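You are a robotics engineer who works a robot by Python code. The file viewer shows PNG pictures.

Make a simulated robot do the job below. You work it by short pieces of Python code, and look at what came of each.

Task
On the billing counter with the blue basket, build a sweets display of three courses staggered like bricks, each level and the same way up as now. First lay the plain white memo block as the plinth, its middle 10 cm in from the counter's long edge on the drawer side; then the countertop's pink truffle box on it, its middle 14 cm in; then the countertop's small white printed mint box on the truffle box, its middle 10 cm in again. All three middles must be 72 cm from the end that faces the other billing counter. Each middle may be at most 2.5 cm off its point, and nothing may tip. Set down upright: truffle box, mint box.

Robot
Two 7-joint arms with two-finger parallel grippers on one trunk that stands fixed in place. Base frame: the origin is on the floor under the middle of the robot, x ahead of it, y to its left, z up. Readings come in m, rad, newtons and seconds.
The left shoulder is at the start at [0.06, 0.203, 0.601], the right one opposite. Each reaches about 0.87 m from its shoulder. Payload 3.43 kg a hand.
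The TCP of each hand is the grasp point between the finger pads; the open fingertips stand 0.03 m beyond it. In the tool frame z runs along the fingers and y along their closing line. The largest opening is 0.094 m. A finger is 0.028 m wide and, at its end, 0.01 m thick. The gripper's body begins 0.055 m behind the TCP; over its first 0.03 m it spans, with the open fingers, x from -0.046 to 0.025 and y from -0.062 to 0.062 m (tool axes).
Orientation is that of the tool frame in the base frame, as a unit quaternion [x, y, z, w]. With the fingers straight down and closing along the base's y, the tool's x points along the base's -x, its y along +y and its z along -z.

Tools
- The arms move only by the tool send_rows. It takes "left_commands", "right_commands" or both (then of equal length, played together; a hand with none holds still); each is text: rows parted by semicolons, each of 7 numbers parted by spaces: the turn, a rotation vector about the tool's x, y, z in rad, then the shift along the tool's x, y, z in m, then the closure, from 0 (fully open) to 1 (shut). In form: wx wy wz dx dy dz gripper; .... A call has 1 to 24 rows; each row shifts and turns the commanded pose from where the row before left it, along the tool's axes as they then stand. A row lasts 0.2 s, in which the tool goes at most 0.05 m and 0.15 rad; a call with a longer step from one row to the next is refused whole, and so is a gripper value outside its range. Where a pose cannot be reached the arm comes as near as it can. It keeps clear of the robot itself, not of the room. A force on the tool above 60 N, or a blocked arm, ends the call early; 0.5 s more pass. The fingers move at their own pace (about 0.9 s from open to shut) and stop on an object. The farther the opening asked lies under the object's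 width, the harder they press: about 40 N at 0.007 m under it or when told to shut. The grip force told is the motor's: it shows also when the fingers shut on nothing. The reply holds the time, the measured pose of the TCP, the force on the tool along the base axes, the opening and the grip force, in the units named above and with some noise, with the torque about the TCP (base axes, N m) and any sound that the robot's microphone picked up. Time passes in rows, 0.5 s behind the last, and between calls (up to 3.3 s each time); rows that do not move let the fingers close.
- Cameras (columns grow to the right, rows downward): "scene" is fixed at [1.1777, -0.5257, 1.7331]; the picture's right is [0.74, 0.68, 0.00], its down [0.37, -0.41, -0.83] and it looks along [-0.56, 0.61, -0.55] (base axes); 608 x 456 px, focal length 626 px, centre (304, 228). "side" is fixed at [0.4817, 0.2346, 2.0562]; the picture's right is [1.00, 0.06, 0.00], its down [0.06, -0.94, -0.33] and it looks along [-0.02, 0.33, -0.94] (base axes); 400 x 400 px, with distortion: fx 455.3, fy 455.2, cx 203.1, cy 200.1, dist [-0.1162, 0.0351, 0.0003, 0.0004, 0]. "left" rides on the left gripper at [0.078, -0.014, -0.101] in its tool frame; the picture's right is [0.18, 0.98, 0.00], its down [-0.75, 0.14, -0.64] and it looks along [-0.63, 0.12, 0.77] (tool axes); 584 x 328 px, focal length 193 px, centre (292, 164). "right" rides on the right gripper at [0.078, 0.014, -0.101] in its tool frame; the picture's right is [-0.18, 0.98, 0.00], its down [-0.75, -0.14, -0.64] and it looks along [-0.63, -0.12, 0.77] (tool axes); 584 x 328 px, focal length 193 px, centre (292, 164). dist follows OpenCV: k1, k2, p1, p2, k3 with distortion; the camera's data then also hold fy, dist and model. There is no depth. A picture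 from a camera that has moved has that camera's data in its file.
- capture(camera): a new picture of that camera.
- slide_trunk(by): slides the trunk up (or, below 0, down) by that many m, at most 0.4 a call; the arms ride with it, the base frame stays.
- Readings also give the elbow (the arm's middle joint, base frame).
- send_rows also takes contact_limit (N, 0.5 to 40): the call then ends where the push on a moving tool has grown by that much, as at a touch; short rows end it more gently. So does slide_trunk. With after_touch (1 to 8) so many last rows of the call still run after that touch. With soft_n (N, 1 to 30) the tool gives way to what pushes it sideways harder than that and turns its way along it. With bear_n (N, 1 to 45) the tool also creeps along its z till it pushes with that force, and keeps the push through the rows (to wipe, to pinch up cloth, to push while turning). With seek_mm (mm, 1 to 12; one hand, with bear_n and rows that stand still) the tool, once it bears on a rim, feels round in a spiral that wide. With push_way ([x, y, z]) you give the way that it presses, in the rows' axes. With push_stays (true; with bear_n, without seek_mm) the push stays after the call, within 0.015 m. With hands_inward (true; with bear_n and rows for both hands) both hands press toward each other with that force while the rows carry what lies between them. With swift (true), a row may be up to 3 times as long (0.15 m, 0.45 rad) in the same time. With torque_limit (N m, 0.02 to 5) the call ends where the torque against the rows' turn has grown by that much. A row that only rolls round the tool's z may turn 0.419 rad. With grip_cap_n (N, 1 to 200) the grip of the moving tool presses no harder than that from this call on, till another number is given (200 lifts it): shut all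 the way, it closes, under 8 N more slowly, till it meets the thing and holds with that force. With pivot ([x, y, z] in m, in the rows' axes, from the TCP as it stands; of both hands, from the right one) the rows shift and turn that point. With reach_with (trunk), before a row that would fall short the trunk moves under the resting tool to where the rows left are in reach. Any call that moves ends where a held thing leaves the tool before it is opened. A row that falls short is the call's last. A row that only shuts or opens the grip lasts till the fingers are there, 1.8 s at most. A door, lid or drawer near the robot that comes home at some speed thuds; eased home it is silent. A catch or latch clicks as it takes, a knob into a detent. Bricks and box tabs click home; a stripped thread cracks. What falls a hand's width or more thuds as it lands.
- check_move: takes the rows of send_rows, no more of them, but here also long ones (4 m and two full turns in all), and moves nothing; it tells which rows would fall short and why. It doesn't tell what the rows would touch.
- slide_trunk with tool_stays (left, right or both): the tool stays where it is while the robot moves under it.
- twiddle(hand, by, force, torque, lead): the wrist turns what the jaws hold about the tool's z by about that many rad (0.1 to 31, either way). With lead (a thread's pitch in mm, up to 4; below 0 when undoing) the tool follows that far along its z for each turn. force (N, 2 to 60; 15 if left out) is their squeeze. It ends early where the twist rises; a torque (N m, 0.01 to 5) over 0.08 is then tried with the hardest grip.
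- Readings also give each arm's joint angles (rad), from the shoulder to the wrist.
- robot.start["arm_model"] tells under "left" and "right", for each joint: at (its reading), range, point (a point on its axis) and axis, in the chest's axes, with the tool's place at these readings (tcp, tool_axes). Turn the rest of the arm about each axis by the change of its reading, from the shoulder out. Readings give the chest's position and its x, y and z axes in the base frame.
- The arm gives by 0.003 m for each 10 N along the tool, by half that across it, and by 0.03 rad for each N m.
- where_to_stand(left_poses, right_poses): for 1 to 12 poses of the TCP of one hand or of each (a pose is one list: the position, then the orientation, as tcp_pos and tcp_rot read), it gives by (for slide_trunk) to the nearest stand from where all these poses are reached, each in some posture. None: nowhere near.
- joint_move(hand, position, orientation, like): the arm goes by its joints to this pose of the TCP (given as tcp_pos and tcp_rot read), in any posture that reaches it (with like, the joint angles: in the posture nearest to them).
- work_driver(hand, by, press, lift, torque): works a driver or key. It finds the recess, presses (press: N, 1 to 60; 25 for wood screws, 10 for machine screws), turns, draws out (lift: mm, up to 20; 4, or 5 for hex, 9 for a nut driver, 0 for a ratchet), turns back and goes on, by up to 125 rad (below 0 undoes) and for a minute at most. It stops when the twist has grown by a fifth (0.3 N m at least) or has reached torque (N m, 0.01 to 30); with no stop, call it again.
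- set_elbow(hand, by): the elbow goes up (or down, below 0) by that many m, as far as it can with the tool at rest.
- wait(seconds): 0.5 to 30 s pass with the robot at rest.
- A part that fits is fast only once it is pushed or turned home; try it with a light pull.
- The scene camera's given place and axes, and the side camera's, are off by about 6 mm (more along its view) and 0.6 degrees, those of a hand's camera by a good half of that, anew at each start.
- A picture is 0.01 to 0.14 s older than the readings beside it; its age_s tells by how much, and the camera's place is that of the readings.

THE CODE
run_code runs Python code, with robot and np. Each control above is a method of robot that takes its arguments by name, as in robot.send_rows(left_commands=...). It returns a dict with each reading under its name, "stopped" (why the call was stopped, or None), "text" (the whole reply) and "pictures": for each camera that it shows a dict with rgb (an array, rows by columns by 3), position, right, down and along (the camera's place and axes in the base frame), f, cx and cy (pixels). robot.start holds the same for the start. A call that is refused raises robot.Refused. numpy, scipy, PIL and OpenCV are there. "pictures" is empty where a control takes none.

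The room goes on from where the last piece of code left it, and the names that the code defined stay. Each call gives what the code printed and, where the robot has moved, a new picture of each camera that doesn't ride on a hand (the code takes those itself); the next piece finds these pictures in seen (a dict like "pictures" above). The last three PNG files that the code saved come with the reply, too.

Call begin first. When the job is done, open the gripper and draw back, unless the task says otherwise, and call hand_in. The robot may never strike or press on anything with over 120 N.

Request:
begin()

```text
The code runs in /workdir/runs/start0.
t: 0.0
left_tcp_pos: [0.4252, 0.2027, 0.8844]
left_tcp_rot: [0.0, 1.0, 0.0, -0.001]
left_contact_force: [0.3, 0.5, -0.9]
left_ft_torque: [0.0, 0.03, -0.02]
left_opening: 0.0938
left_grasp_force: 0.0
left_joint angles: [-0.539, 0.223, -0.145, 1.028, -0.321, 2.011, 0.274]
left_elbow: [0.1564, 0.2662, 0.9254]
right_tcp_pos: [0.425, -0.2027, 0.8577]
right_tcp_rot: [0.0, 1.0, 0.0, -0.001]
right_contact_force: [-0.2, 0.6, 0.6]
right_ft_torque: [0.01, -0.01, -0.04]
right_opening: 0.0941
right_grasp_force: 0.0
right_joint angles: [-0.384, 0.169, 0.037, 1.187, -0.346, 1.913, 0.325]
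right_elbow: [0.1503, -0.2823, 0.9243]
trunk travel left (down, up): [-0.156, 0.094]
chest position: [0.0003, 0.0001, 0.5997]
chest axes: [[1.0, 0.0, -0.002], [0.0, 1.0, 0.0], [0.002, 0.0, 1.0]]
at 0 s; pictures: scene, side
```

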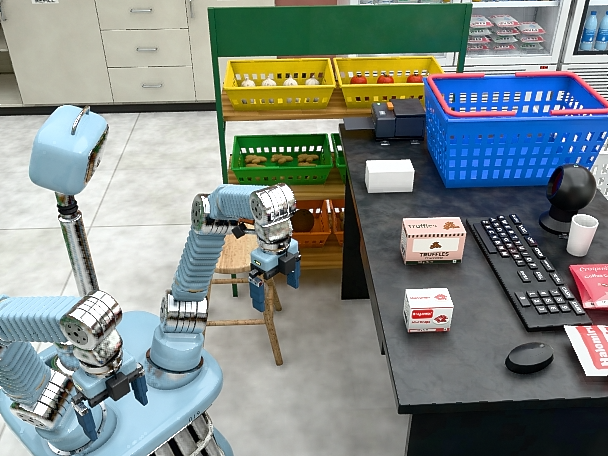

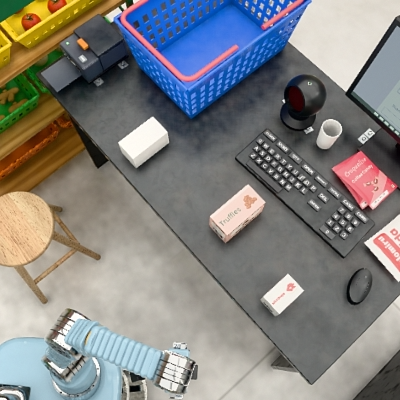

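```python
import numpy as np, cv2
from PIL import Image
s=robot.start
print({k:(v if k not in('pictures',) else None) for k,v in s.items()})
for n,p in s['pictures'].items():
    print(n,{k:v for k,v in p.items() if k!='rgb'})
def save(rgb,name,scale=1,box=None):
    im=Image.fromarray(np.asarray(rgb).astype(np.uint8))
    if box: im=im.crop(box)
    im=im.resize((int(im.width*scale),int(im.height*scale)),Image.LANCZOS)
    im.save(name)
save(s['pictures']['scene']['rgb'],'scene.png',2.5)
save(s['pictures']['side']['rgb'],'side.png',3)
```

```text
{'stopped': None, 'text': 't: 0.0\nleft_tcp_pos: [0.4252, 0.2027, 0.8844]\nleft_tcp_rot: [0.0, 1.0, 0.0, -0.001]\nleft_contact_force: [0.3, 0.5, -0.9]\nleft_ft_torque: [0.0, 0.03, -0.02]\nleft_opening: 0.0938\nleft_grasp_force: 0.0\nleft_joint angles: [-0.539, 0.223, -0.145, 1.028, -0.321, 2.011, 0.274]\nleft_elbow: [0.1564, 0.2662, 0.9254]\nright_tcp_pos: [0.425, -0.2027, 0.8577]\nright_tcp_rot: [0.0, 1.0, 0.0, -0.001]\nright_contact_force: [-0.2, 0.6, 0.6]\nright_ft_torque: [0.01, -0.01, -0.04]\nright_opening: 0.0941\nright_grasp_force: 0.0\nright_joint angles: [-0.384, 0.169, 0.037, 1.187, -0.346, 1.913, 0.325]\nright_elbow: [0.1503, -0.2823, 0.9243]\ntrunk travel left (down, up): [-0.156, 0.094]\nchest position: [0.0003, 0.0001, 0.5997]\nchest axes: [[1.0, 0.0, -0.002], [0.0, 1.0, 0.0], [0.002, 0.0, 1.0]]', 't': 0.0, 'left_tcp_pos': [0.4252, 0.2027, 0.8844], 'left_tcp_rot': [0.0, 1.0, 0.0, -0.001], 'left_contact_force': [0.3, 0.5, -0.9], 'left_ft_torque': [0.0, 0.03, -0.02], 'left_opening': 0.0938, 'left_grasp_force': 0.0, 'left_joint angles': [-0.539, 0.223, -0.145, 1.028, -0.321, 2.011, 0.274], 'left_elbow': [0.1564, 0.2662, 0.9254], 'right_tcp_pos': [0.425, -0.2027, 0.8577], 'right_tcp_rot': [0.0, 1.0, 0.0, -0.001], 'right_contact_force':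 [-0.2, 0.6, 0.6], 'right_ft_torque': [0.01, -0.01, -0.04], 'right_opening': 0.0941, 'right_grasp_force': 0.0, 'right_joint angles': [-0.384, 0.169, 0.037, 1.187, -0.346, 1.913, 0.325], 'right_elbow': [0.1503, -0.2823, 0.9243], 'trunk travel left (down, up)': [-0.156, 0.094], 'chest position': [0.0003, 0.0001, 0.5997], 'chest axes': [[1.0, 0.0, -0.002], [0.0, 1.0, 0.0], [0.002, 0.0, 1.0]], 'pictures': None, 'arm_model': {'left': {'at': [-0.53983, 0.2227, -0.14539, 1.02817, -0.32201, 2.01027, 0.27489], 'range': [[-2.25147, 2.25147], [-1.46608, 2.05949], [-2.56563, 2.56563], [0.03491, 2.56563], [-2.86234, 2.86234], [-2.00713, 2.00713], [-3.00197, 3.00197]], 'point': [[0.0591, 0.1473, -0.1509], [0.0588, 0.2028, 0.0012], [0.0781, 0.2263, 0.0996], [0.1561, 0.2655, 0.3263], [0.2331, 0.2557, 0.4011], [0.4205, 0.2028, 0.4933], [0.4207, 0.2028, 0.4233]], 'axis': [[-0.0018, 0.3429, 0.9394], [0.5146, 0.8058, -0.2931], [-0.1875, -0.2278, -0.9555], [0.388, 0.8764, -0.2851], [-0.8696, 0.2457, -0.4283], [0.2715, 0.9624, 0.0009], [-0.0032, 0.0, 1.0]], 'slides': [False, False, False, False, False, False, False], 'tcp': [0.4211, 0.2028, 0.2883], 'tool_axes': [[-1.0, 0.0, -0.0032], [0.0, 1.0, 0.0], [0.0032, 0.0, -1.0]]}, 'right': {'at': [-0.38432, 0.17017, 0.03595, 1.18595, -0.34558, 1.91271, 0.32393], 'range': [[-2.25147, 2.25147], [-1.46608, 2.05949], [-2.56563, 2.56563], [0.03491, 2.56563], [-2.86234, 2.86234], [-2.00713, 2.00713], [-3.00197, 3.00197]], 'point': [[0.0591, -0.1473, -0.1509], [0.0588, -0.2028, 0.0012], [0.0748, -0.2315, 0.0988], [0.1449, -0.2824, 0.3258], [0.2283, -0.2674, 0.3924], [0.4205, -0.2028, 0.4652], [0.4207, -0.2028, 0.3952]], 'axis': [[0.0018, 0.3429, -0.9394], [-0.3755, 0.8709, 0.3171], [0.1551, -0.2783, 0.9479], [-0.408, 0.8558, 0.318], [0.8921, 0.2997, 0.338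], [-0.3182, 0.948, -0.0009], [0.003, 0.0001, -1.0]], 'slides': [False, False, False, False, False, False, False], 'tcp': [0.4211, -0.2028, 0.2602], 'tool_axes': [[-1.0, 0.0, -0.003], [0.0, 1.0, 0.0001], [0.003, 0.0001, -1.0]]}}}
scene {'position': array([ 1.1777, -0.5257,  1.7331]), 'right': array([0.7376, 0.6752, 0.    ]), 'down': array([ 0.3729, -0.4073, -0.8337]), 'along': array([-0.5629,  0.615 , -0.5522]), 'f': 626.4, 'cx': 304.0, 'cy': 228.0, 'age_s': 0.121}
right {'position': array([ 0.3467, -0.1868,  0.957 ]), 'right': array([ 1.845e-01,  9.828e-01, -2.000e-04]), 'down': array([ 0.7537, -0.1414,  0.6418]), 'along': array([ 0.6307, -0.1186, -0.7669]), 'f': 193.3, 'cx': 292.0, 'cy': 164.0, 'age_s': 0.121}
left {'position': array([0.3467, 0.1886, 0.9864]), 'right': array([-1.850e-01,  9.827e-01, -9.000e-04]), 'down': array([0.7533, 0.1424, 0.6422]), 'along': array([ 0.6312,  0.1181, -0.7667]), 'f': 193.3, 'cx': 292.0, 'cy': 164.0, 'age_s': 0.122}
side {'position': array([0.4817, 0.2346, 2.0562]), 'right': array([0.9981, 0.0622, 0.    ]), 'down': array([ 0.0587, -0.9413, -0.3324]), 'along': array([-0.0207,  0.3318, -0.9431]), 'f': 455.3, 'cx': 203.1, 'cy': 200.1, 'fy': 455.2, 'dist': array([-0.1162,  0.0351,  0.0003,  0.0004,  0.    ]), 'model': 'radial', 'age_s': 0.122}
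at 0 s; pictures: scene.png, side.png
```

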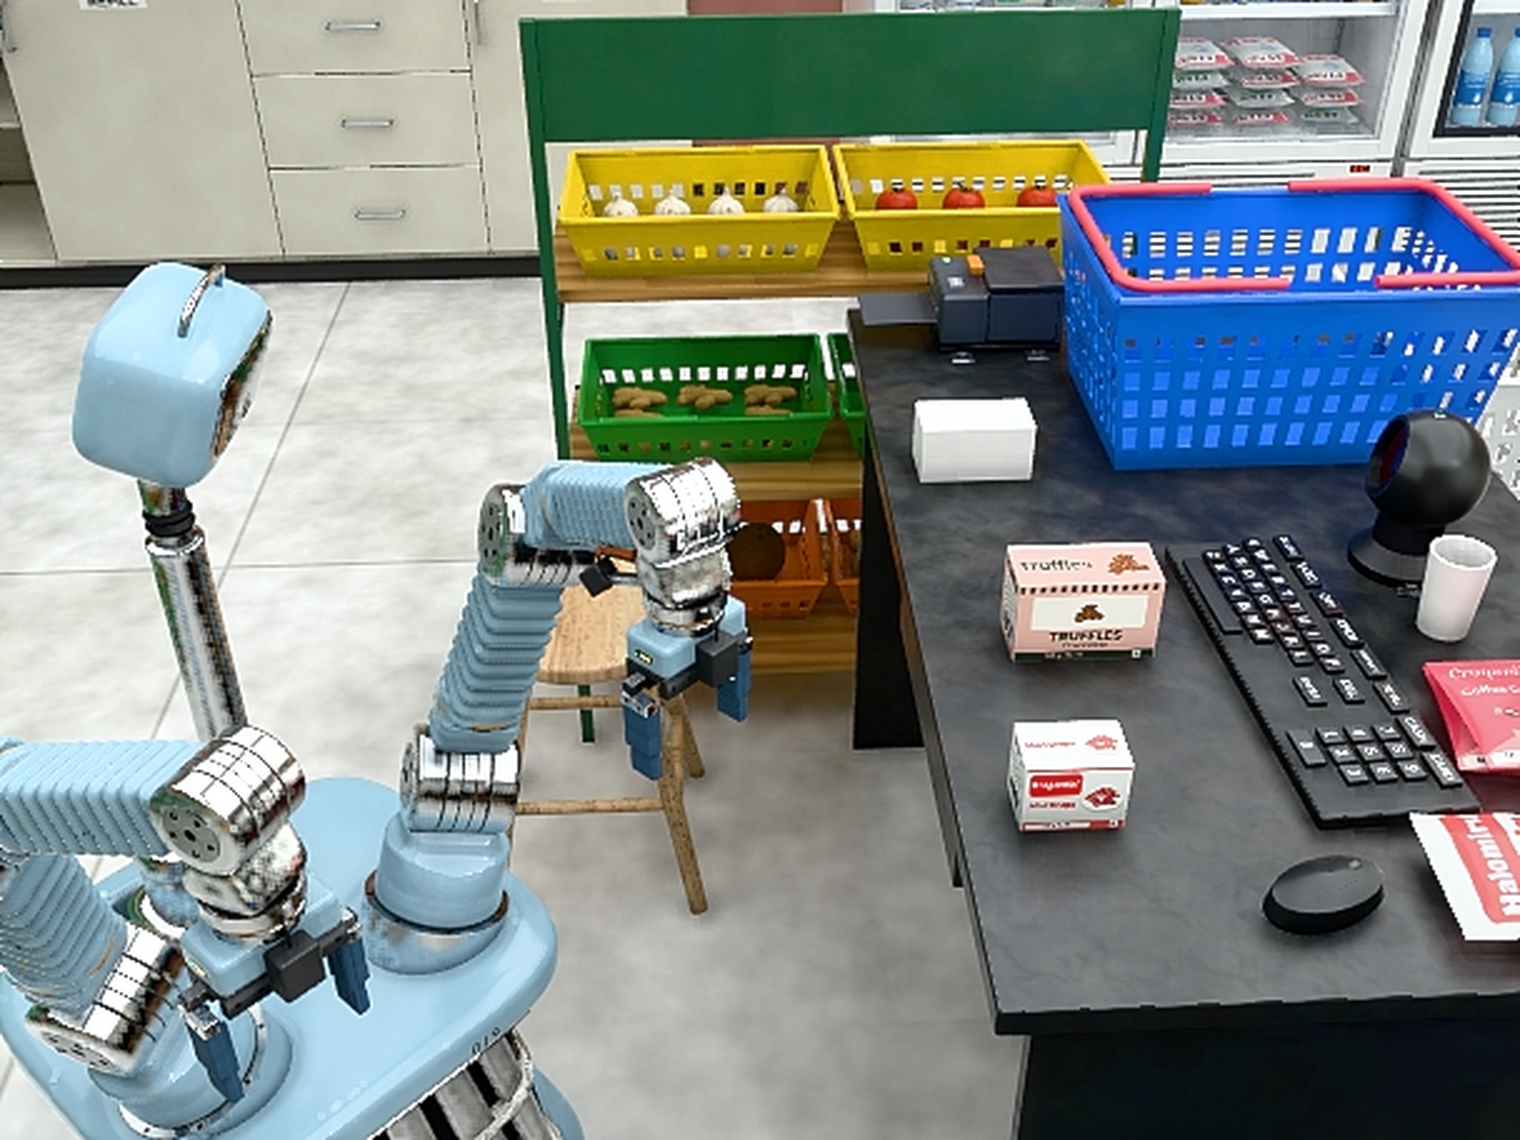

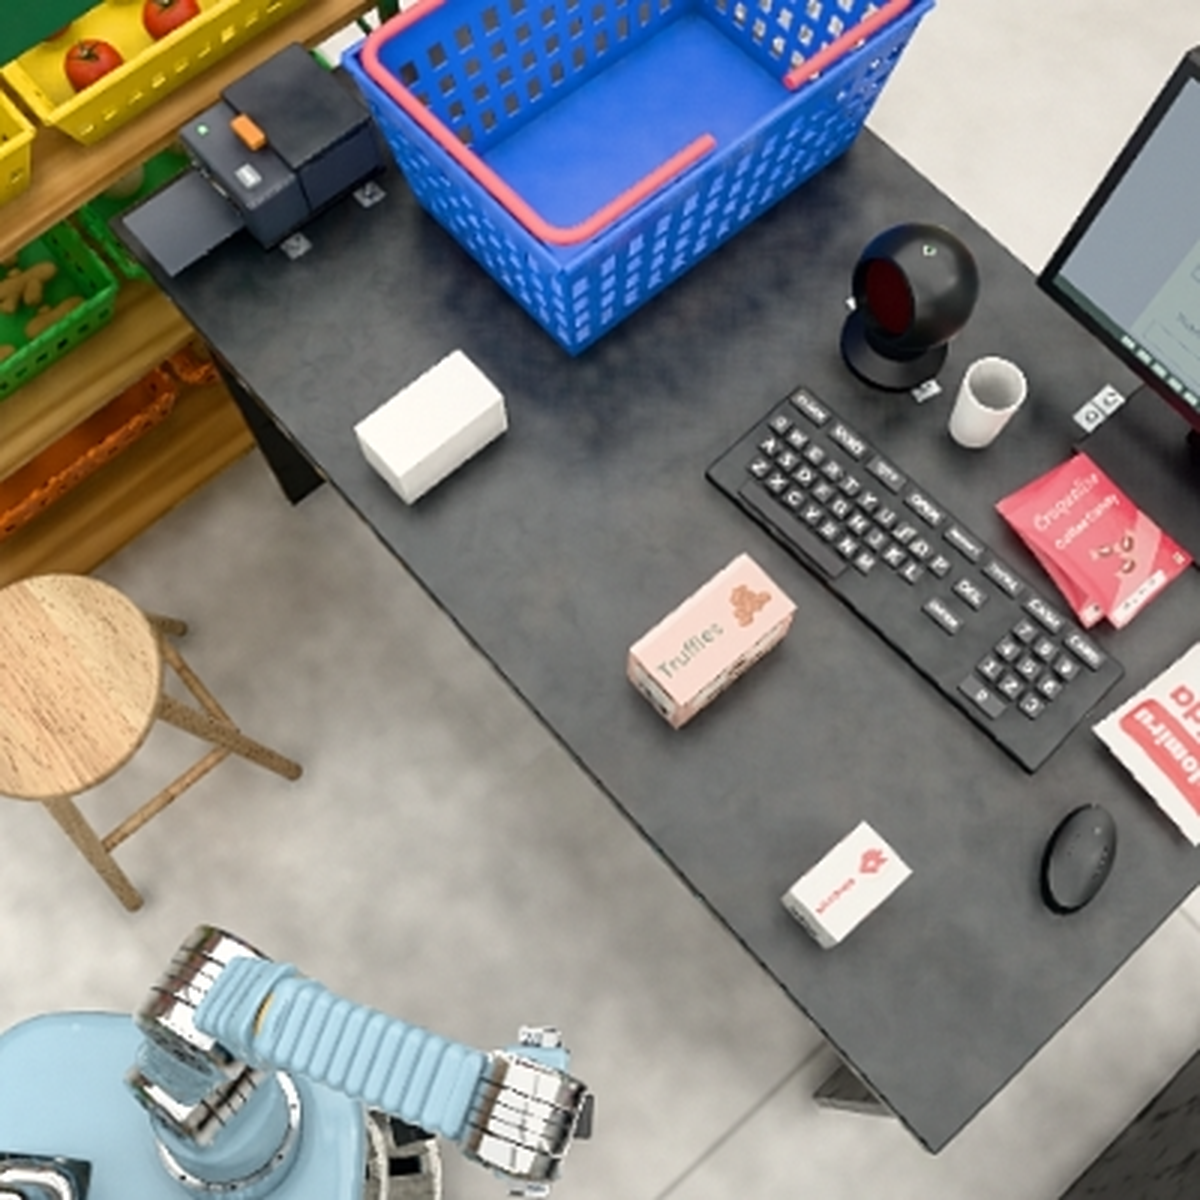

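```python
save(s['pictures']['left']['rgb'],'left.png',2.5)
save(s['pictures']['right']['rgb'],'right.png',2.5)
save(s['pictures']['scene']['rgb'],'scene.png',4,box=(330,110,608,456))
```

```text
at 0 s; pictures: left.png, right.png, scene.png
```

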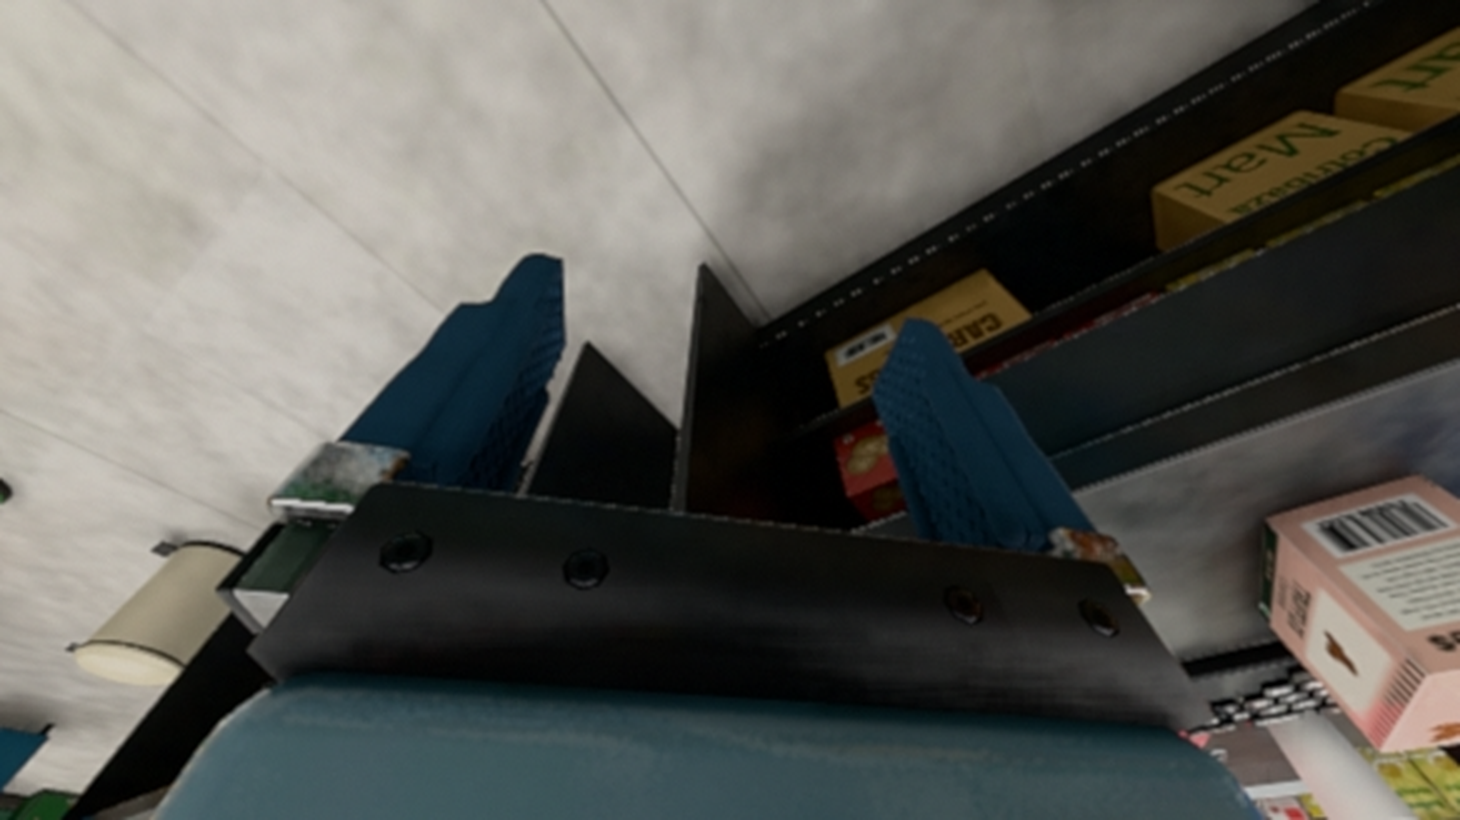

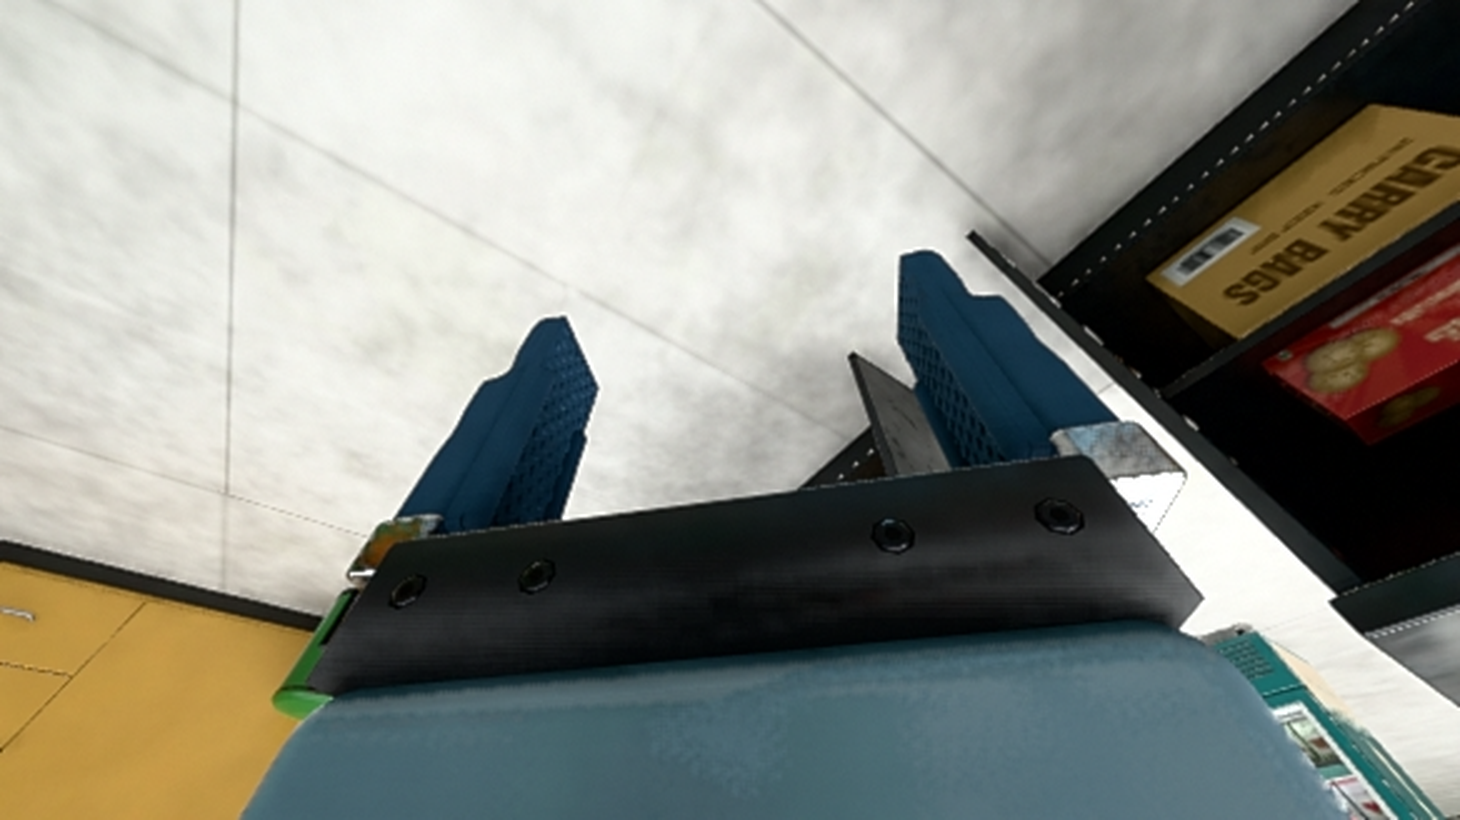

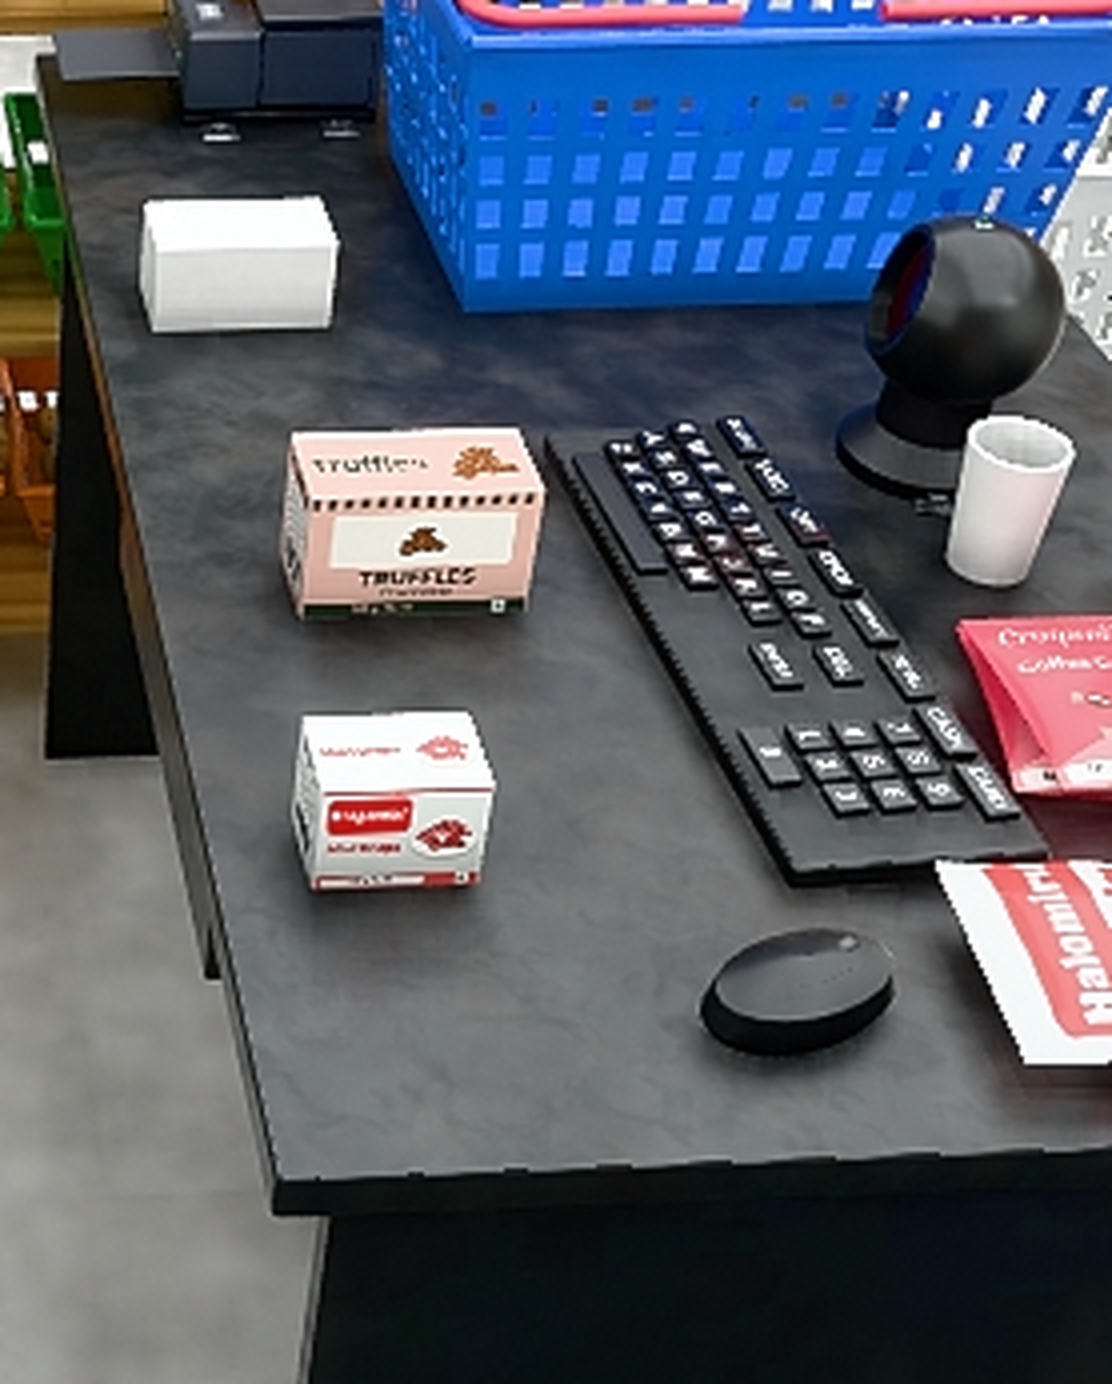

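```python
from scipy.spatial.transform import Rotation as Rot
from scipy.optimize import least_squares
np.set_printoptions(precision=4,suppress=True)
def camR(p): return np.array([p['right'],p['down'],p['along']],float)
def ray(p,u,v):
    fx=p['f'];fy=p.get('fy',fx)
    x=(u-p['cx'])/fx;y=(v-p['cy'])/fy
    if 'dist' in p and p['dist'] is not None:
        r=cv2.undistortPoints(np.array([[[u,v]]],float),np.array([[fx,0,p['cx']],[0,fy,p['cy']],[0,0,1]]),np.array(p['dist'],float))
        x,y=r[0,0]
    d=camR(p).T@np.array([x,y,1.]);return np.array(p['position'],float),d/np.linalg.norm(d)
def proj(p,X):
    X=np.atleast_2d(X);c=(X-np.array(p['position']))@camR(p).T
    x=c[:,0]/c[:,2];y=c[:,1]/c[:,2]
    if 'dist' in p and p['dist'] is not None:
        k1,k2,p1,p2,k3=p['dist'];r2=x*x+y*y;k=1+k1*r2+k2*r2**2+k3*r2**3
        x,y=x*k+2*p1*x*y+p2*(r2+2*x*x),y*k+p1*(r2+2*y*y)+2*p2*x*y
    return np.stack([p['cx']+p['f']*x,p['cy']+p.get('fy',p['f'])*y],1)
def onz(p,u,v,z):
    o,d=ray(p,u,v);return o+d*(z-o[2])/d[2]
def tri(*obs):
    A=np.zeros((3,3));b=np.zeros(3);rs=[]
    for p,u,v in obs:
        o,d=ray(p,u,v);M=np.eye(3)-np.outer(d,d);A+=M;b+=M@o;rs.append((o,M))
    X=np.linalg.solve(A,b);return X,[round(float(np.linalg.norm(M@(X-o))),4) for o,M in rs]
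SC=s['pictures']['scene'];SD=s['pictures']['side']
sc=lambda u,v:(SC,330+u/4,110+v/4)
sd=lambda u,v:(SD,u/3,v/3)
pts={'corner near':(sc(277,1180),sd(935,1150)),
'corner far':(sc(40,57),sd(110,220)),
'memo top near-left':(sc(152,250),sd(397,477)),
'memo top near-right':(sc(339,243),sd(503,397)),
'memo top far-right':(sc(322,198),sd(459,350)),
'memo top far-left':(sc(144,201),sd(355,428)),
'memo bot near-left':(sc(153,331),sd(409,504)),
'memo bot near-right':(sc(331,326),sd(508,426)),
'truf top near-left':(sc(303,497),sd(676,706)),
'truf top near-right':(sc(545,488),sd(797,606)),
'truf top far-right':(sc(522,428),sd(747,553)),
'truf top far-left':(sc(291,433),sd(628,650)),
'truf bot near-left':(sc(303,619),sd(677,729)),
'mint top near-left':(sc(308,793),sd(836,941)),
'mint top near-right':(sc(496,788),sd(912,872)),
'mint top far-right':(sc(470,712),sd(864,822)),
'mint top far-left':(sc(301,715),sd(788,890)),
'basket corner':(sc(464,311),sd(574,356)),
'kbd corner':(sc(792,885),sd(1030,772)),
}
T={}
for k,v in pts.items():
    T[k],e=tri(*v);print(k,T[k],e)
```

```text
corner near [0.7692 0.1867 0.8015] [0.0002, 0.0002]
corner far [-0.1233  1.0846  0.8082] [0.0008, 0.0008]
memo top near-left [0.2475 0.7604 0.8786] [0.0004, 0.0004]
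memo top near-right [0.3425 0.8507 0.8825] [0.0026, 0.0026]
memo top far-right [0.2947 0.8994 0.8832] [0.0025, 0.0025]
memo top far-left [0.2026 0.8074 0.884 ] [0.0011, 0.0011]
memo bot near-left [0.2504 0.7622 0.8121] [0.0014, 0.0014]
memo bot near-right [0.3418 0.8544 0.8124] [0.0021, 0.0021]
truf top near-left [0.5215 0.5487 0.8967] [0.001, 0.001]
truf top near-right [0.6259 0.6469 0.9017] [0.0015, 0.0015]
truf top far-right [0.5803 0.6959 0.9012] [0.0024, 0.0024]
truf top far-left [0.4773 0.5972 0.8998] [0.002, 0.002]
truf bot near-left [0.5276 0.5515 0.8074] [0.0024, 0.0024]
mint top near-left [0.6658 0.3541 0.8743] [0.0021, 0.0021]
mint top near-right [0.734  0.4188 0.8756] [0.0019, 0.0019]
mint top far-right [0.6918 0.4601 0.8785] [0.0025, 0.0025]
mint top far-left [0.6263 0.3971 0.8784] [0.0018, 0.0018]
basket corner [0.4024 0.9384 0.8129] [0.0016, 0.0016]
kbd corner [0.8593 0.5277 0.8116] [0.0014, 0.0014]
at 0 s; pictures: none, as the robot has not moved
```

```python
AM=s['arm_model']['left']
P0=np.array(AM['point']);AX=np.array(AM['axis']);AX/=np.linalg.norm(AX,axis=1)[:,None];Q0=np.array(AM['at']);RNG=np.array(AM['range'])
TCP0=np.array(AM['tcp']);TA0=np.array(AM['tool_axes']).T
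def fk(q,chest=np.array([0,0,0.6937])):
    R=np.eye(3);t=np.zeros(3);pts=[]
    for i in range(7):
        pts.append(R@P0[i]+t+chest)
        Ri=Rot.from_rotvec(AX[i]*(q[i]-Q0[i])).as_matrix()
        t=t+R@(P0[i]-Ri@P0[i]);R=R@Ri
    return R@TCP0+t+chest,R@TA0,np.array(pts)
print(fk(Q0,np.array([0,0,0.5997])))
C0=np.array([0.7692,0.1867,0.808]);e=np.array([-0.705,0.709,0]);e/=np.linalg.norm(e);n=np.array([e[1],-e[0],0]);Z=np.array([0,0,1.])
def W(a,b,h): return C0+a*e+b*n+h*Z
def L(X): d=np.asarray(X)-C0;return np.array([d@e,d@n,d[2]])
def ori(pitch,yaw=0,camup=True):
    # pitch below horizontal (deg), yaw from n toward +e (deg)
    th=np.radians(pitch);h=Rot.from_rotvec(Z*np.radians(yaw)).apply(n)
    z=h*np.cos(th)-Z*np.sin(th);x=h*np.sin(th)+Z*np.cos(th)
    if not camup:x=-x
    return np.stack([x,np.cross(z,x),z],1)
rng=np.random.default_rng(0)
def ik(p,R,q0,chest=np.array([0,0,0.6937]),w=0.002):
    def f(q):
        pp,RR,_=fk(q,chest)
        return np.r_[pp-p,0.3*Rot.from_matrix(R.T@RR).as_rotvec(),w*(q-q0)]
    r=least_squares(f,np.clip(q0,RNG[:,0]+.02,RNG[:,1]-.02),bounds=(RNG[:,0]+0.01,RNG[:,1]-0.01),max_nfev=60)
    return r.x,np.linalg.norm(r.fun[:6])
for k,v in T.items():print(k,L(v))
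sh=np.array([0.06,0.203,0.695])
for nm,p in dict(memo_pick=W(.806,.09,.055),memo_place=W(.72,.09,.055),tr_pick=W(.46,.14,.075),tr_place=W(.72,.13,.145),tr_over=W(.72,.13,.175),mint_pick=W(.22,.09,.045),mint_place=W(.72,.1,.205),mint_over=W(.72,.1,.235)).items():
    print(nm,p,[round(np.linalg.norm(p-0.205*ori(t)[:,2]-sh),3) for t in (15,20,30,40,45,50,60,70)])
```

```text
(array([0.4211, 0.2028, 0.888 ]), array([[-1.    ,  0.    ,  0.0032],
       [ 0.    ,  1.    ,  0.    ],
       [-0.0032,  0.    , -1.    ]]), array([[0.0591, 0.1473, 0.4488],
       [0.0588, 0.2028, 0.6009],
       [0.0781, 0.2263, 0.6993],
       [0.1561, 0.2655, 0.926 ],
       [0.2331, 0.2557, 1.0008],
       [0.4205, 0.2028, 1.093 ],
       [0.4207, 0.2028, 1.023 ]]))
corner near [ 0.     -0.     -0.0065]
corner far [1.266  0.0002 0.0002]
memo top near-left [0.7747 0.0346 0.0706]
memo top near-right [0.7717 0.1656 0.0745]
memo top far-right [0.84   0.166  0.0752]
memo top far-left [0.8397 0.0359 0.076 ]
memo bot near-left [0.7739 0.0379 0.0041]
memo bot near-right [0.7748 0.1677 0.0044]
truf top near-left [0.4314 0.0796 0.0887]
truf top near-right [0.4273 0.2228 0.0937]
truf top far-right [0.4943 0.2251 0.0932]
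truf top far-left [0.4969 0.0825 0.0918]
truf bot near-left [ 0.4291  0.0859 -0.0006]
mint top near-left [0.1916 0.0447 0.0663]
mint top near-right [0.1895 0.1387 0.0676]
mint top far-right [0.2484 0.1379 0.0705]
mint top far-left [0.2499 0.0471 0.0704]
basket corner [0.7916 0.2699 0.0049]
kbd corner [0.1783 0.3043 0.0036]
memo_pick [0.2647 0.8217 0.863 ] [np.float64(0.532), np.float64(0.543), np.float64(0.568), np.float64(0.597), np.float64(0.612), np.float64(0.628), np.float64(0.66), np.float64(0.691)]
memo_place [0.3253 0.7607 0.863 ] [np.float64(0.489), np.float64(0.501), np.float64(0.529), np.float64(0.56), np.float64(0.576), np.float64(0.593), np.float64(0.626), np.float64(0.659)]
tr_pick [0.5441 0.6116 0.883 ] [np.float64(0.499), np.float64(0.512), np.float64(0.541), np.float64(0.574), np.float64(0.592), np.float64(0.609), np.float64(0.645), np.float64(0.68)]
tr_place [0.3537 0.7889 0.953 ] [np.float64(0.565), np.float64(0.579), np.float64(0.609), np.float64(0.641), np.float64(0.658), np.float64(0.675), np.float64(0.709), np.float64(0.742)]
tr_over [0.3537 0.7889 0.983 ] [np.float64(0.582), np.float64(0.596), np.float64(0.627), np.float64(0.66), np.float64(0.677), np.float64(0.694), np.float64(0.728), np.float64(0.76)]
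mint_pick [0.6779 0.4062 0.853 ] [np.float64(0.526), np.float64(0.537), np.float64(0.562), np.float64(0.591), np.float64(0.606), np.float64(0.622), np.float64(0.653), np.float64(0.685)]
mint_place [0.3324 0.7678 1.013 ] [np.float64(0.58), np.float64(0.594), np.float64(0.626), np.float64(0.659), np.float64(0.676), np.float64(0.693), np.float64(0.727), np.float64(0.759)]
mint_over [0.3324 0.7678 1.043 ] [np.float64(0.599), np.float64(0.614), np.float64(0.646), np.float64(0.68), np.float64(0.697), np.float64(0.714), np.float64(0.747), np.float64(0.779)]
at 0 s; pictures: none, as the robot has not moved
```

```python
last={'r':s}
def upd(r):
    last['r']=r;return r
def pose():
    r=last['r'];return np.array(r['left_tcp_pos']),Rot.from_quat(r['left_tcp_rot']).as_matrix()
GR={'g':0.0}
def mkrows(p0,R0,way,step=0.03,rstep=0.1,g=None):
    g=GR['g'] if g is None else g
    rows=[];p=p0.copy();R=R0.copy()
    for p1,R1 in way:
        if R1 is None:R1=R
        w=Rot.from_matrix(R.T@R1).as_rotvec();d=p1-p
        N=max(1,int(np.ceil(max(np.linalg.norm(d)/step,np.linalg.norm(w)/rstep))))
        for i in range(N):
            rows.append(list(w/N)+list(R.T@(d/N))+[g]);R=R@Rot.from_rotvec(w/N).as_matrix()
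        p=p1.copy()
    return rows
def txt(rows): return '; '.join(' '.join('%.5f'%x for x in r) for r in rows)
def rep(r):
    p=np.array(r['left_tcp_pos']);R=Rot.from_quat(r['left_tcp_rot']).as_matrix()
    z=R[:,2];y=R[:,1]
    print('t',r['t'],'stop',r['stopped'],'| L',L(p),'pitch %.1f yaw %.1f roll %.1f'%(np.degrees(np.arcsin(-z[2])),np.degrees(np.arctan2(-y@n,y@e)) if y@e>0 else np.degrees(np.arctan2(y@n,-y@e)),np.degrees(np.arcsin(y[2]))),'F',r['left_contact_force'],'M',r['left_ft_torque'],'open',r['left_opening'],r['left_grasp_force'],'q',r['left_joint angles'],'elb',r['left_elbow'])
    ex=[l for l in r['text'].split('\n') if not l.startswith(('t:','left_','right_','chest','trunk'))]
    if ex:print('   ',ex)
def go(way,step=0.03,rstep=0.1,g=None,**kw):
    p,R=pose();rows=mkrows(p,R,way,step,rstep,g)
    for i in range(0,len(rows),24):
        r=upd(robot.send_rows(left_commands=txt(rows[i:i+24]),**kw))
        if r['stopped']:break
    rep(r);return r
def chk(way,step=0.05,rstep=0.15):
    p,R=pose();rows=mkrows(p,R,way,step,rstep)
    if len(rows)>24: rows=mkrows(p,R,way,0.15,0.4)
    r=robot.check_move(left_commands=txt(rows));print(r['text']);return r
r=upd(robot.slide_trunk(by=0.094));print(r['text'])
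print(ori(60,0,False))
chk([(np.array([0.45,0.25,1.0]),ori(60,0,False))])
print(robot.where_to_stand(left_poses=[list(W(*a))+list(Rot.from_matrix(ori(t,0,False)).as_quat()) for a,t in [((.806,.1,.06),40),((.72,.1,.06),40),((.46,.15,.08),40),((.72,.135,.175),35),((.22,.09,.05),30),((.72,.1,.235),30)]])['text'])
```

```text
t: 1.7
left_tcp_pos: [0.4247, 0.2039, 0.9799]
left_tcp_rot: [0.0, 1.0, 0.0, -0.002]
left_contact_force: [-0.3, 0.5, 0.4]
left_ft_torque: [0.0, 0.0, 0.02]
left_opening: 0.0938
left_grasp_force: 0.0
left_joint angles: [-0.539, 0.225, -0.145, 1.023, -0.321, 2.014, 0.274]
left_elbow: [0.1574, 0.2663, 1.017]
right_tcp_pos: [0.4249, -0.2025, 0.95]
right_tcp_rot: [0.0, 1.0, 0.0, -0.001]
right_contact_force: [0.5, 0.5, 0.3]
right_ft_torque: [-0.01, 0.01, 0.01]
right_opening: 0.0941
right_grasp_force: 0.1
right_joint angles: [-0.377, 0.171, 0.044, 1.185, -0.347, 1.915, 0.325]
right_elbow: [0.1499, -0.2818, 1.0202]
trunk travel left (down, up): [-0.25, 0.0]
chest position: [0.0016, 0.0003, 0.6922]
chest axes: [[1.0, 0.0, -0.002], [0.0, 1.0, 0.0], [0.002, 0.0, 1.0]]
[[-0.6141 -0.7051  0.3546]
 [-0.6106  0.7091  0.3526]
 [-0.5     0.     -0.866 ]]
every row is in reach
by: None
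at 2 s; pictures: scene, side
```

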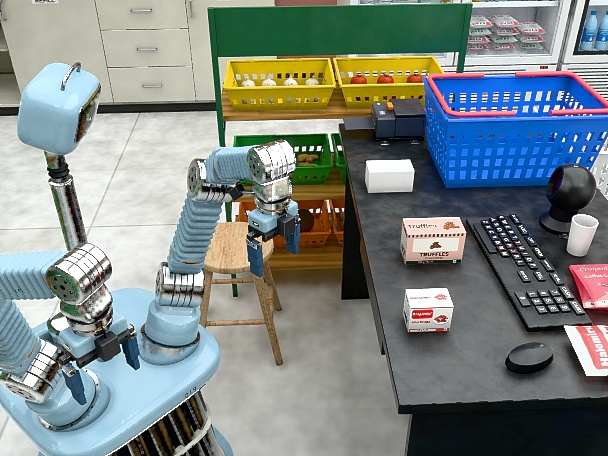

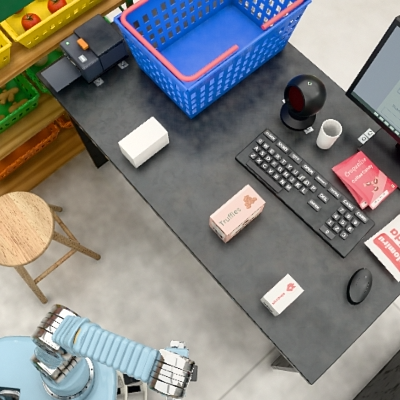

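```python
def reach(p,R):
    r=robot.where_to_stand(left_poses=[list(map(float,p))+list(map(float,Rot.from_matrix(R).as_quat()))]);return r['text']
qn=np.array(last['r']['left_joint angles'])
for nm,a in [('memo pick',(.806,.1,.06)),('memo place',(.72,.1,.08)),('tr pick',(.46,.15,.09)),('tr over',(.72,.135,.175)),('mint pick',(.22,.09,.05)),('mint over',(.72,.1,.235))]:
    for t in (20,25,30,35,40,45):
        q,err=ik(W(*a),ori(t,0,False),qn)
        print(nm,t,reach(W(*a),ori(t,0,False)),np.round(q,2),round(err,4))
```

```text
memo pick 20 by: 0.0 [-0.76 -0.72 -1.25  1.4  -1.08  0.46  0.09] 0.0001
memo pick 25 by: 0.0 [-0.82 -0.73 -1.23  1.33 -1.09  0.62  0.07] 0.0
memo pick 30 by: 0.0 [-0.88 -0.72 -1.23  1.25 -1.09  0.76  0.04] 0.0
memo pick 35 by: 0.0 [-0.95 -0.71 -1.24  1.16 -1.09  0.9   0.01] 0.0
memo pick 40 by: 0.0 [-1.04 -0.7  -1.26  1.05 -1.1   1.04 -0.02] 0.0
memo pick 45 by: 0.0 [-1.15 -0.7  -1.29  0.93 -1.13  1.19 -0.06] 0.0
memo place 20 by: 0.0 [-0.55 -0.36 -1.29  1.56 -0.69  0.22  0.09] 0.0001
memo place 25 by: 0.0 [-0.64 -0.41 -1.29  1.49 -0.81  0.4   0.16] 0.0001
memo place 30 by: 0.0 [-0.75 -0.47 -1.28  1.41 -0.91  0.59  0.19] 0.0
memo place 35 by: 0.0 [-0.86 -0.51 -1.28  1.32 -0.97  0.77  0.19] 0.0
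memo place 40 by: 0.0 [-0.98 -0.53 -1.3   1.23 -1.01  0.94  0.17] 0.0
memo place 45 by: 0.0 [-1.11 -0.56 -1.32  1.12 -1.06  1.11  0.15] 0.0
tr pick 20 by: 0.0 [-0.1   0.14 -0.62  1.52 -1.37  0.32  1.23] 0.0002
tr pick 25 by: 0.0 [-0.14  0.16 -0.68  1.45 -0.96  0.37  0.84] 0.0001
tr pick 30 by: 0.0 [-0.08  0.18 -0.62  1.36 -0.72  0.48  0.6 ] 0.0001
tr pick 35 by: 0.0 [-0.01  0.21 -0.56  1.27 -0.55  0.6   0.45] 0.0
tr pick 40 by: 0.0 [ 0.05  0.25 -0.52  1.16 -0.44  0.74  0.34] 0.0
tr pick 45 by: 0.0 [ 0.11  0.3  -0.47  1.04 -0.35  0.88  0.27] 0.0
tr over 20 by: 0.0 [-1.05 -0.52 -1.29  1.1  -1.08  0.7   0.17] 0.0
tr over 25 by: 0.0 [-1.17 -0.54 -1.3   0.99 -1.12  0.87  0.13] 0.0
tr over 30 by: 0.0 [ 0.68  0.19 -0.53  0.85  0.45  0.85 -0.55] 0.0001
tr over 35 by: None [ 0.8   0.27 -0.41  0.67  0.37  1.02 -0.46] 0.0001
tr over 40 by: None [ 1.    0.43 -0.09  0.29  0.16  1.28 -0.35] 0.0002
tr over 45 by: None [ 0.92  0.47 -0.43  0.22  0.4   1.39 -0.36] 0.0138
mint pick 20 by: 0.0 [-0.26  0.42 -0.32  1.46 -1.6   0.78  1.65] 0.0001
mint pick 25 by: 0.0 [-0.33  0.44 -0.43  1.4  -1.37  0.74  1.47] 0.0001
mint pick 30 by: 0.0 [-0.37  0.47 -0.5   1.32 -1.14  0.75  1.27] 0.0001
mint pick 35 by: 0.0 [-0.36  0.49 -0.51  1.24 -0.94  0.79  1.1 ] 0.0001
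mint pick 40 by: 0.0 [-0.32  0.51 -0.49  1.14 -0.79  0.87  0.95] 0.0001
mint pick 45 by: 0.0 [-0.27  0.55 -0.46  1.04 -0.67  0.97  0.83] 0.0
mint over 20 by: 0.0 [-0.94 -0.42 -1.2   1.   -0.89  0.8   0.06] 0.0
mint over 25 by: 0.0 [-1.13 -0.44 -1.24  0.86 -1.    1.    0.04] 0.0001
mint over 30 by: None [-1.36 -0.46 -1.29  0.68 -1.13  1.19 -0.01] 0.0001
mint over 35 by: None [-1.74 -0.48 -1.36  0.35 -1.36  1.41 -0.14] 0.0007
mint over 40 by: None [ 0.93  0.37 -0.38  0.22  0.38  1.4  -0.35] 0.0136
mint over 45 by: None [ 0.87  0.38 -0.55  0.22  0.47  1.46 -0.36] 0.0276
at 2 s; pictures: scene, side
```

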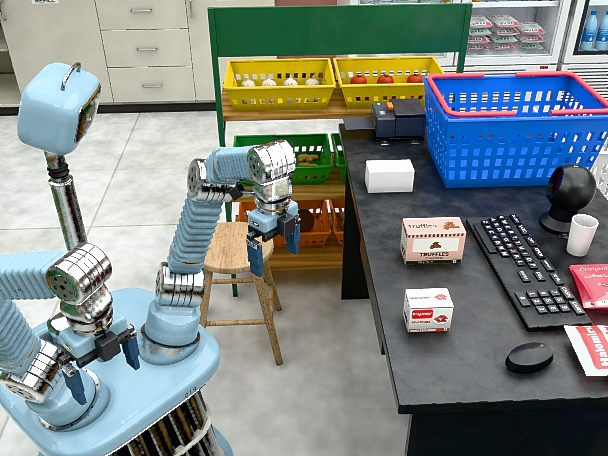

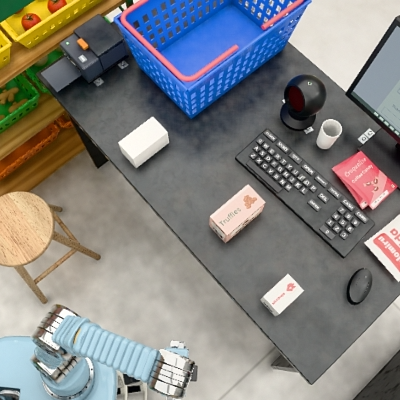

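```python
V={}
def cap(name,cam='left',scale=2.5,show=True):
    r=robot.capture(camera=cam);p=r['pictures'][cam];V[name]=p
    if show:save(p['rgb'],name+'.png',scale)
    return p
print(L(pose()[0]))
way=[(W(0.17,-0.10,0.12),ori(55,-35,False))]
chk(way);go(way);cap('v1')
way=[(W(0.25,-0.06,0.13),ori(55,-5,False))]
chk(way);go(way);cap('v2')
way=[(W(0.46,-0.04,0.14),ori(55,0,False))]
chk(way);go(way);cap('v3')
```

```text
[ 0.2551 -0.2322  0.1719]
every row is in reach
t 3.8 stop None | L [ 0.1693 -0.0986  0.1212] pitch 54.8 yaw -35.0 roll 0.1 F [0.6, 0.9, -0.2] M [-0.04, -0.02, 0.0] open 0.0938 0.0 q [-0.468, 0.211, -0.206, 1.3, -0.548, 1.157, 0.435] elb [0.1579, 0.276, 1.0182]
    ["left joints allow a turn about the tool's z of: [3.491, -2.618]"]
every row is in reach
t 6.2 stop None | L [ 0.2504 -0.0611  0.1304] pitch 55.1 yaw -5.0 roll -0.3 F [-0.4, 1.4, -0.4] M [0.01, 0.03, 0.0] open 0.0938 0.0 q [-0.496, 0.188, -0.307, 1.274, -0.744, 1.335, 0.859] elb [0.1492, 0.2807, 1.0165]
    ["left joints allow a turn about the tool's z of: [3.84, -2.094]"]
every row is in reach
t 8.1 stop None | L [ 0.462  -0.0418  0.1394] pitch 54.9 yaw 0.1 roll -0.2 F [0.0, -0.2, -0.4] M [0.0, 0.01, 0.04] open 0.0938 0.0 q [-0.377, -0.192, -0.405, 1.464, -0.801, 1.325, 0.646] elb [0.0354, 0.3458, 1.0044]
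    ["left joints allow a turn about the tool's z of: [3.665, -2.443]"]
at 8 s; pictures: scene, side, v1.png, v2.png, v3.png
```

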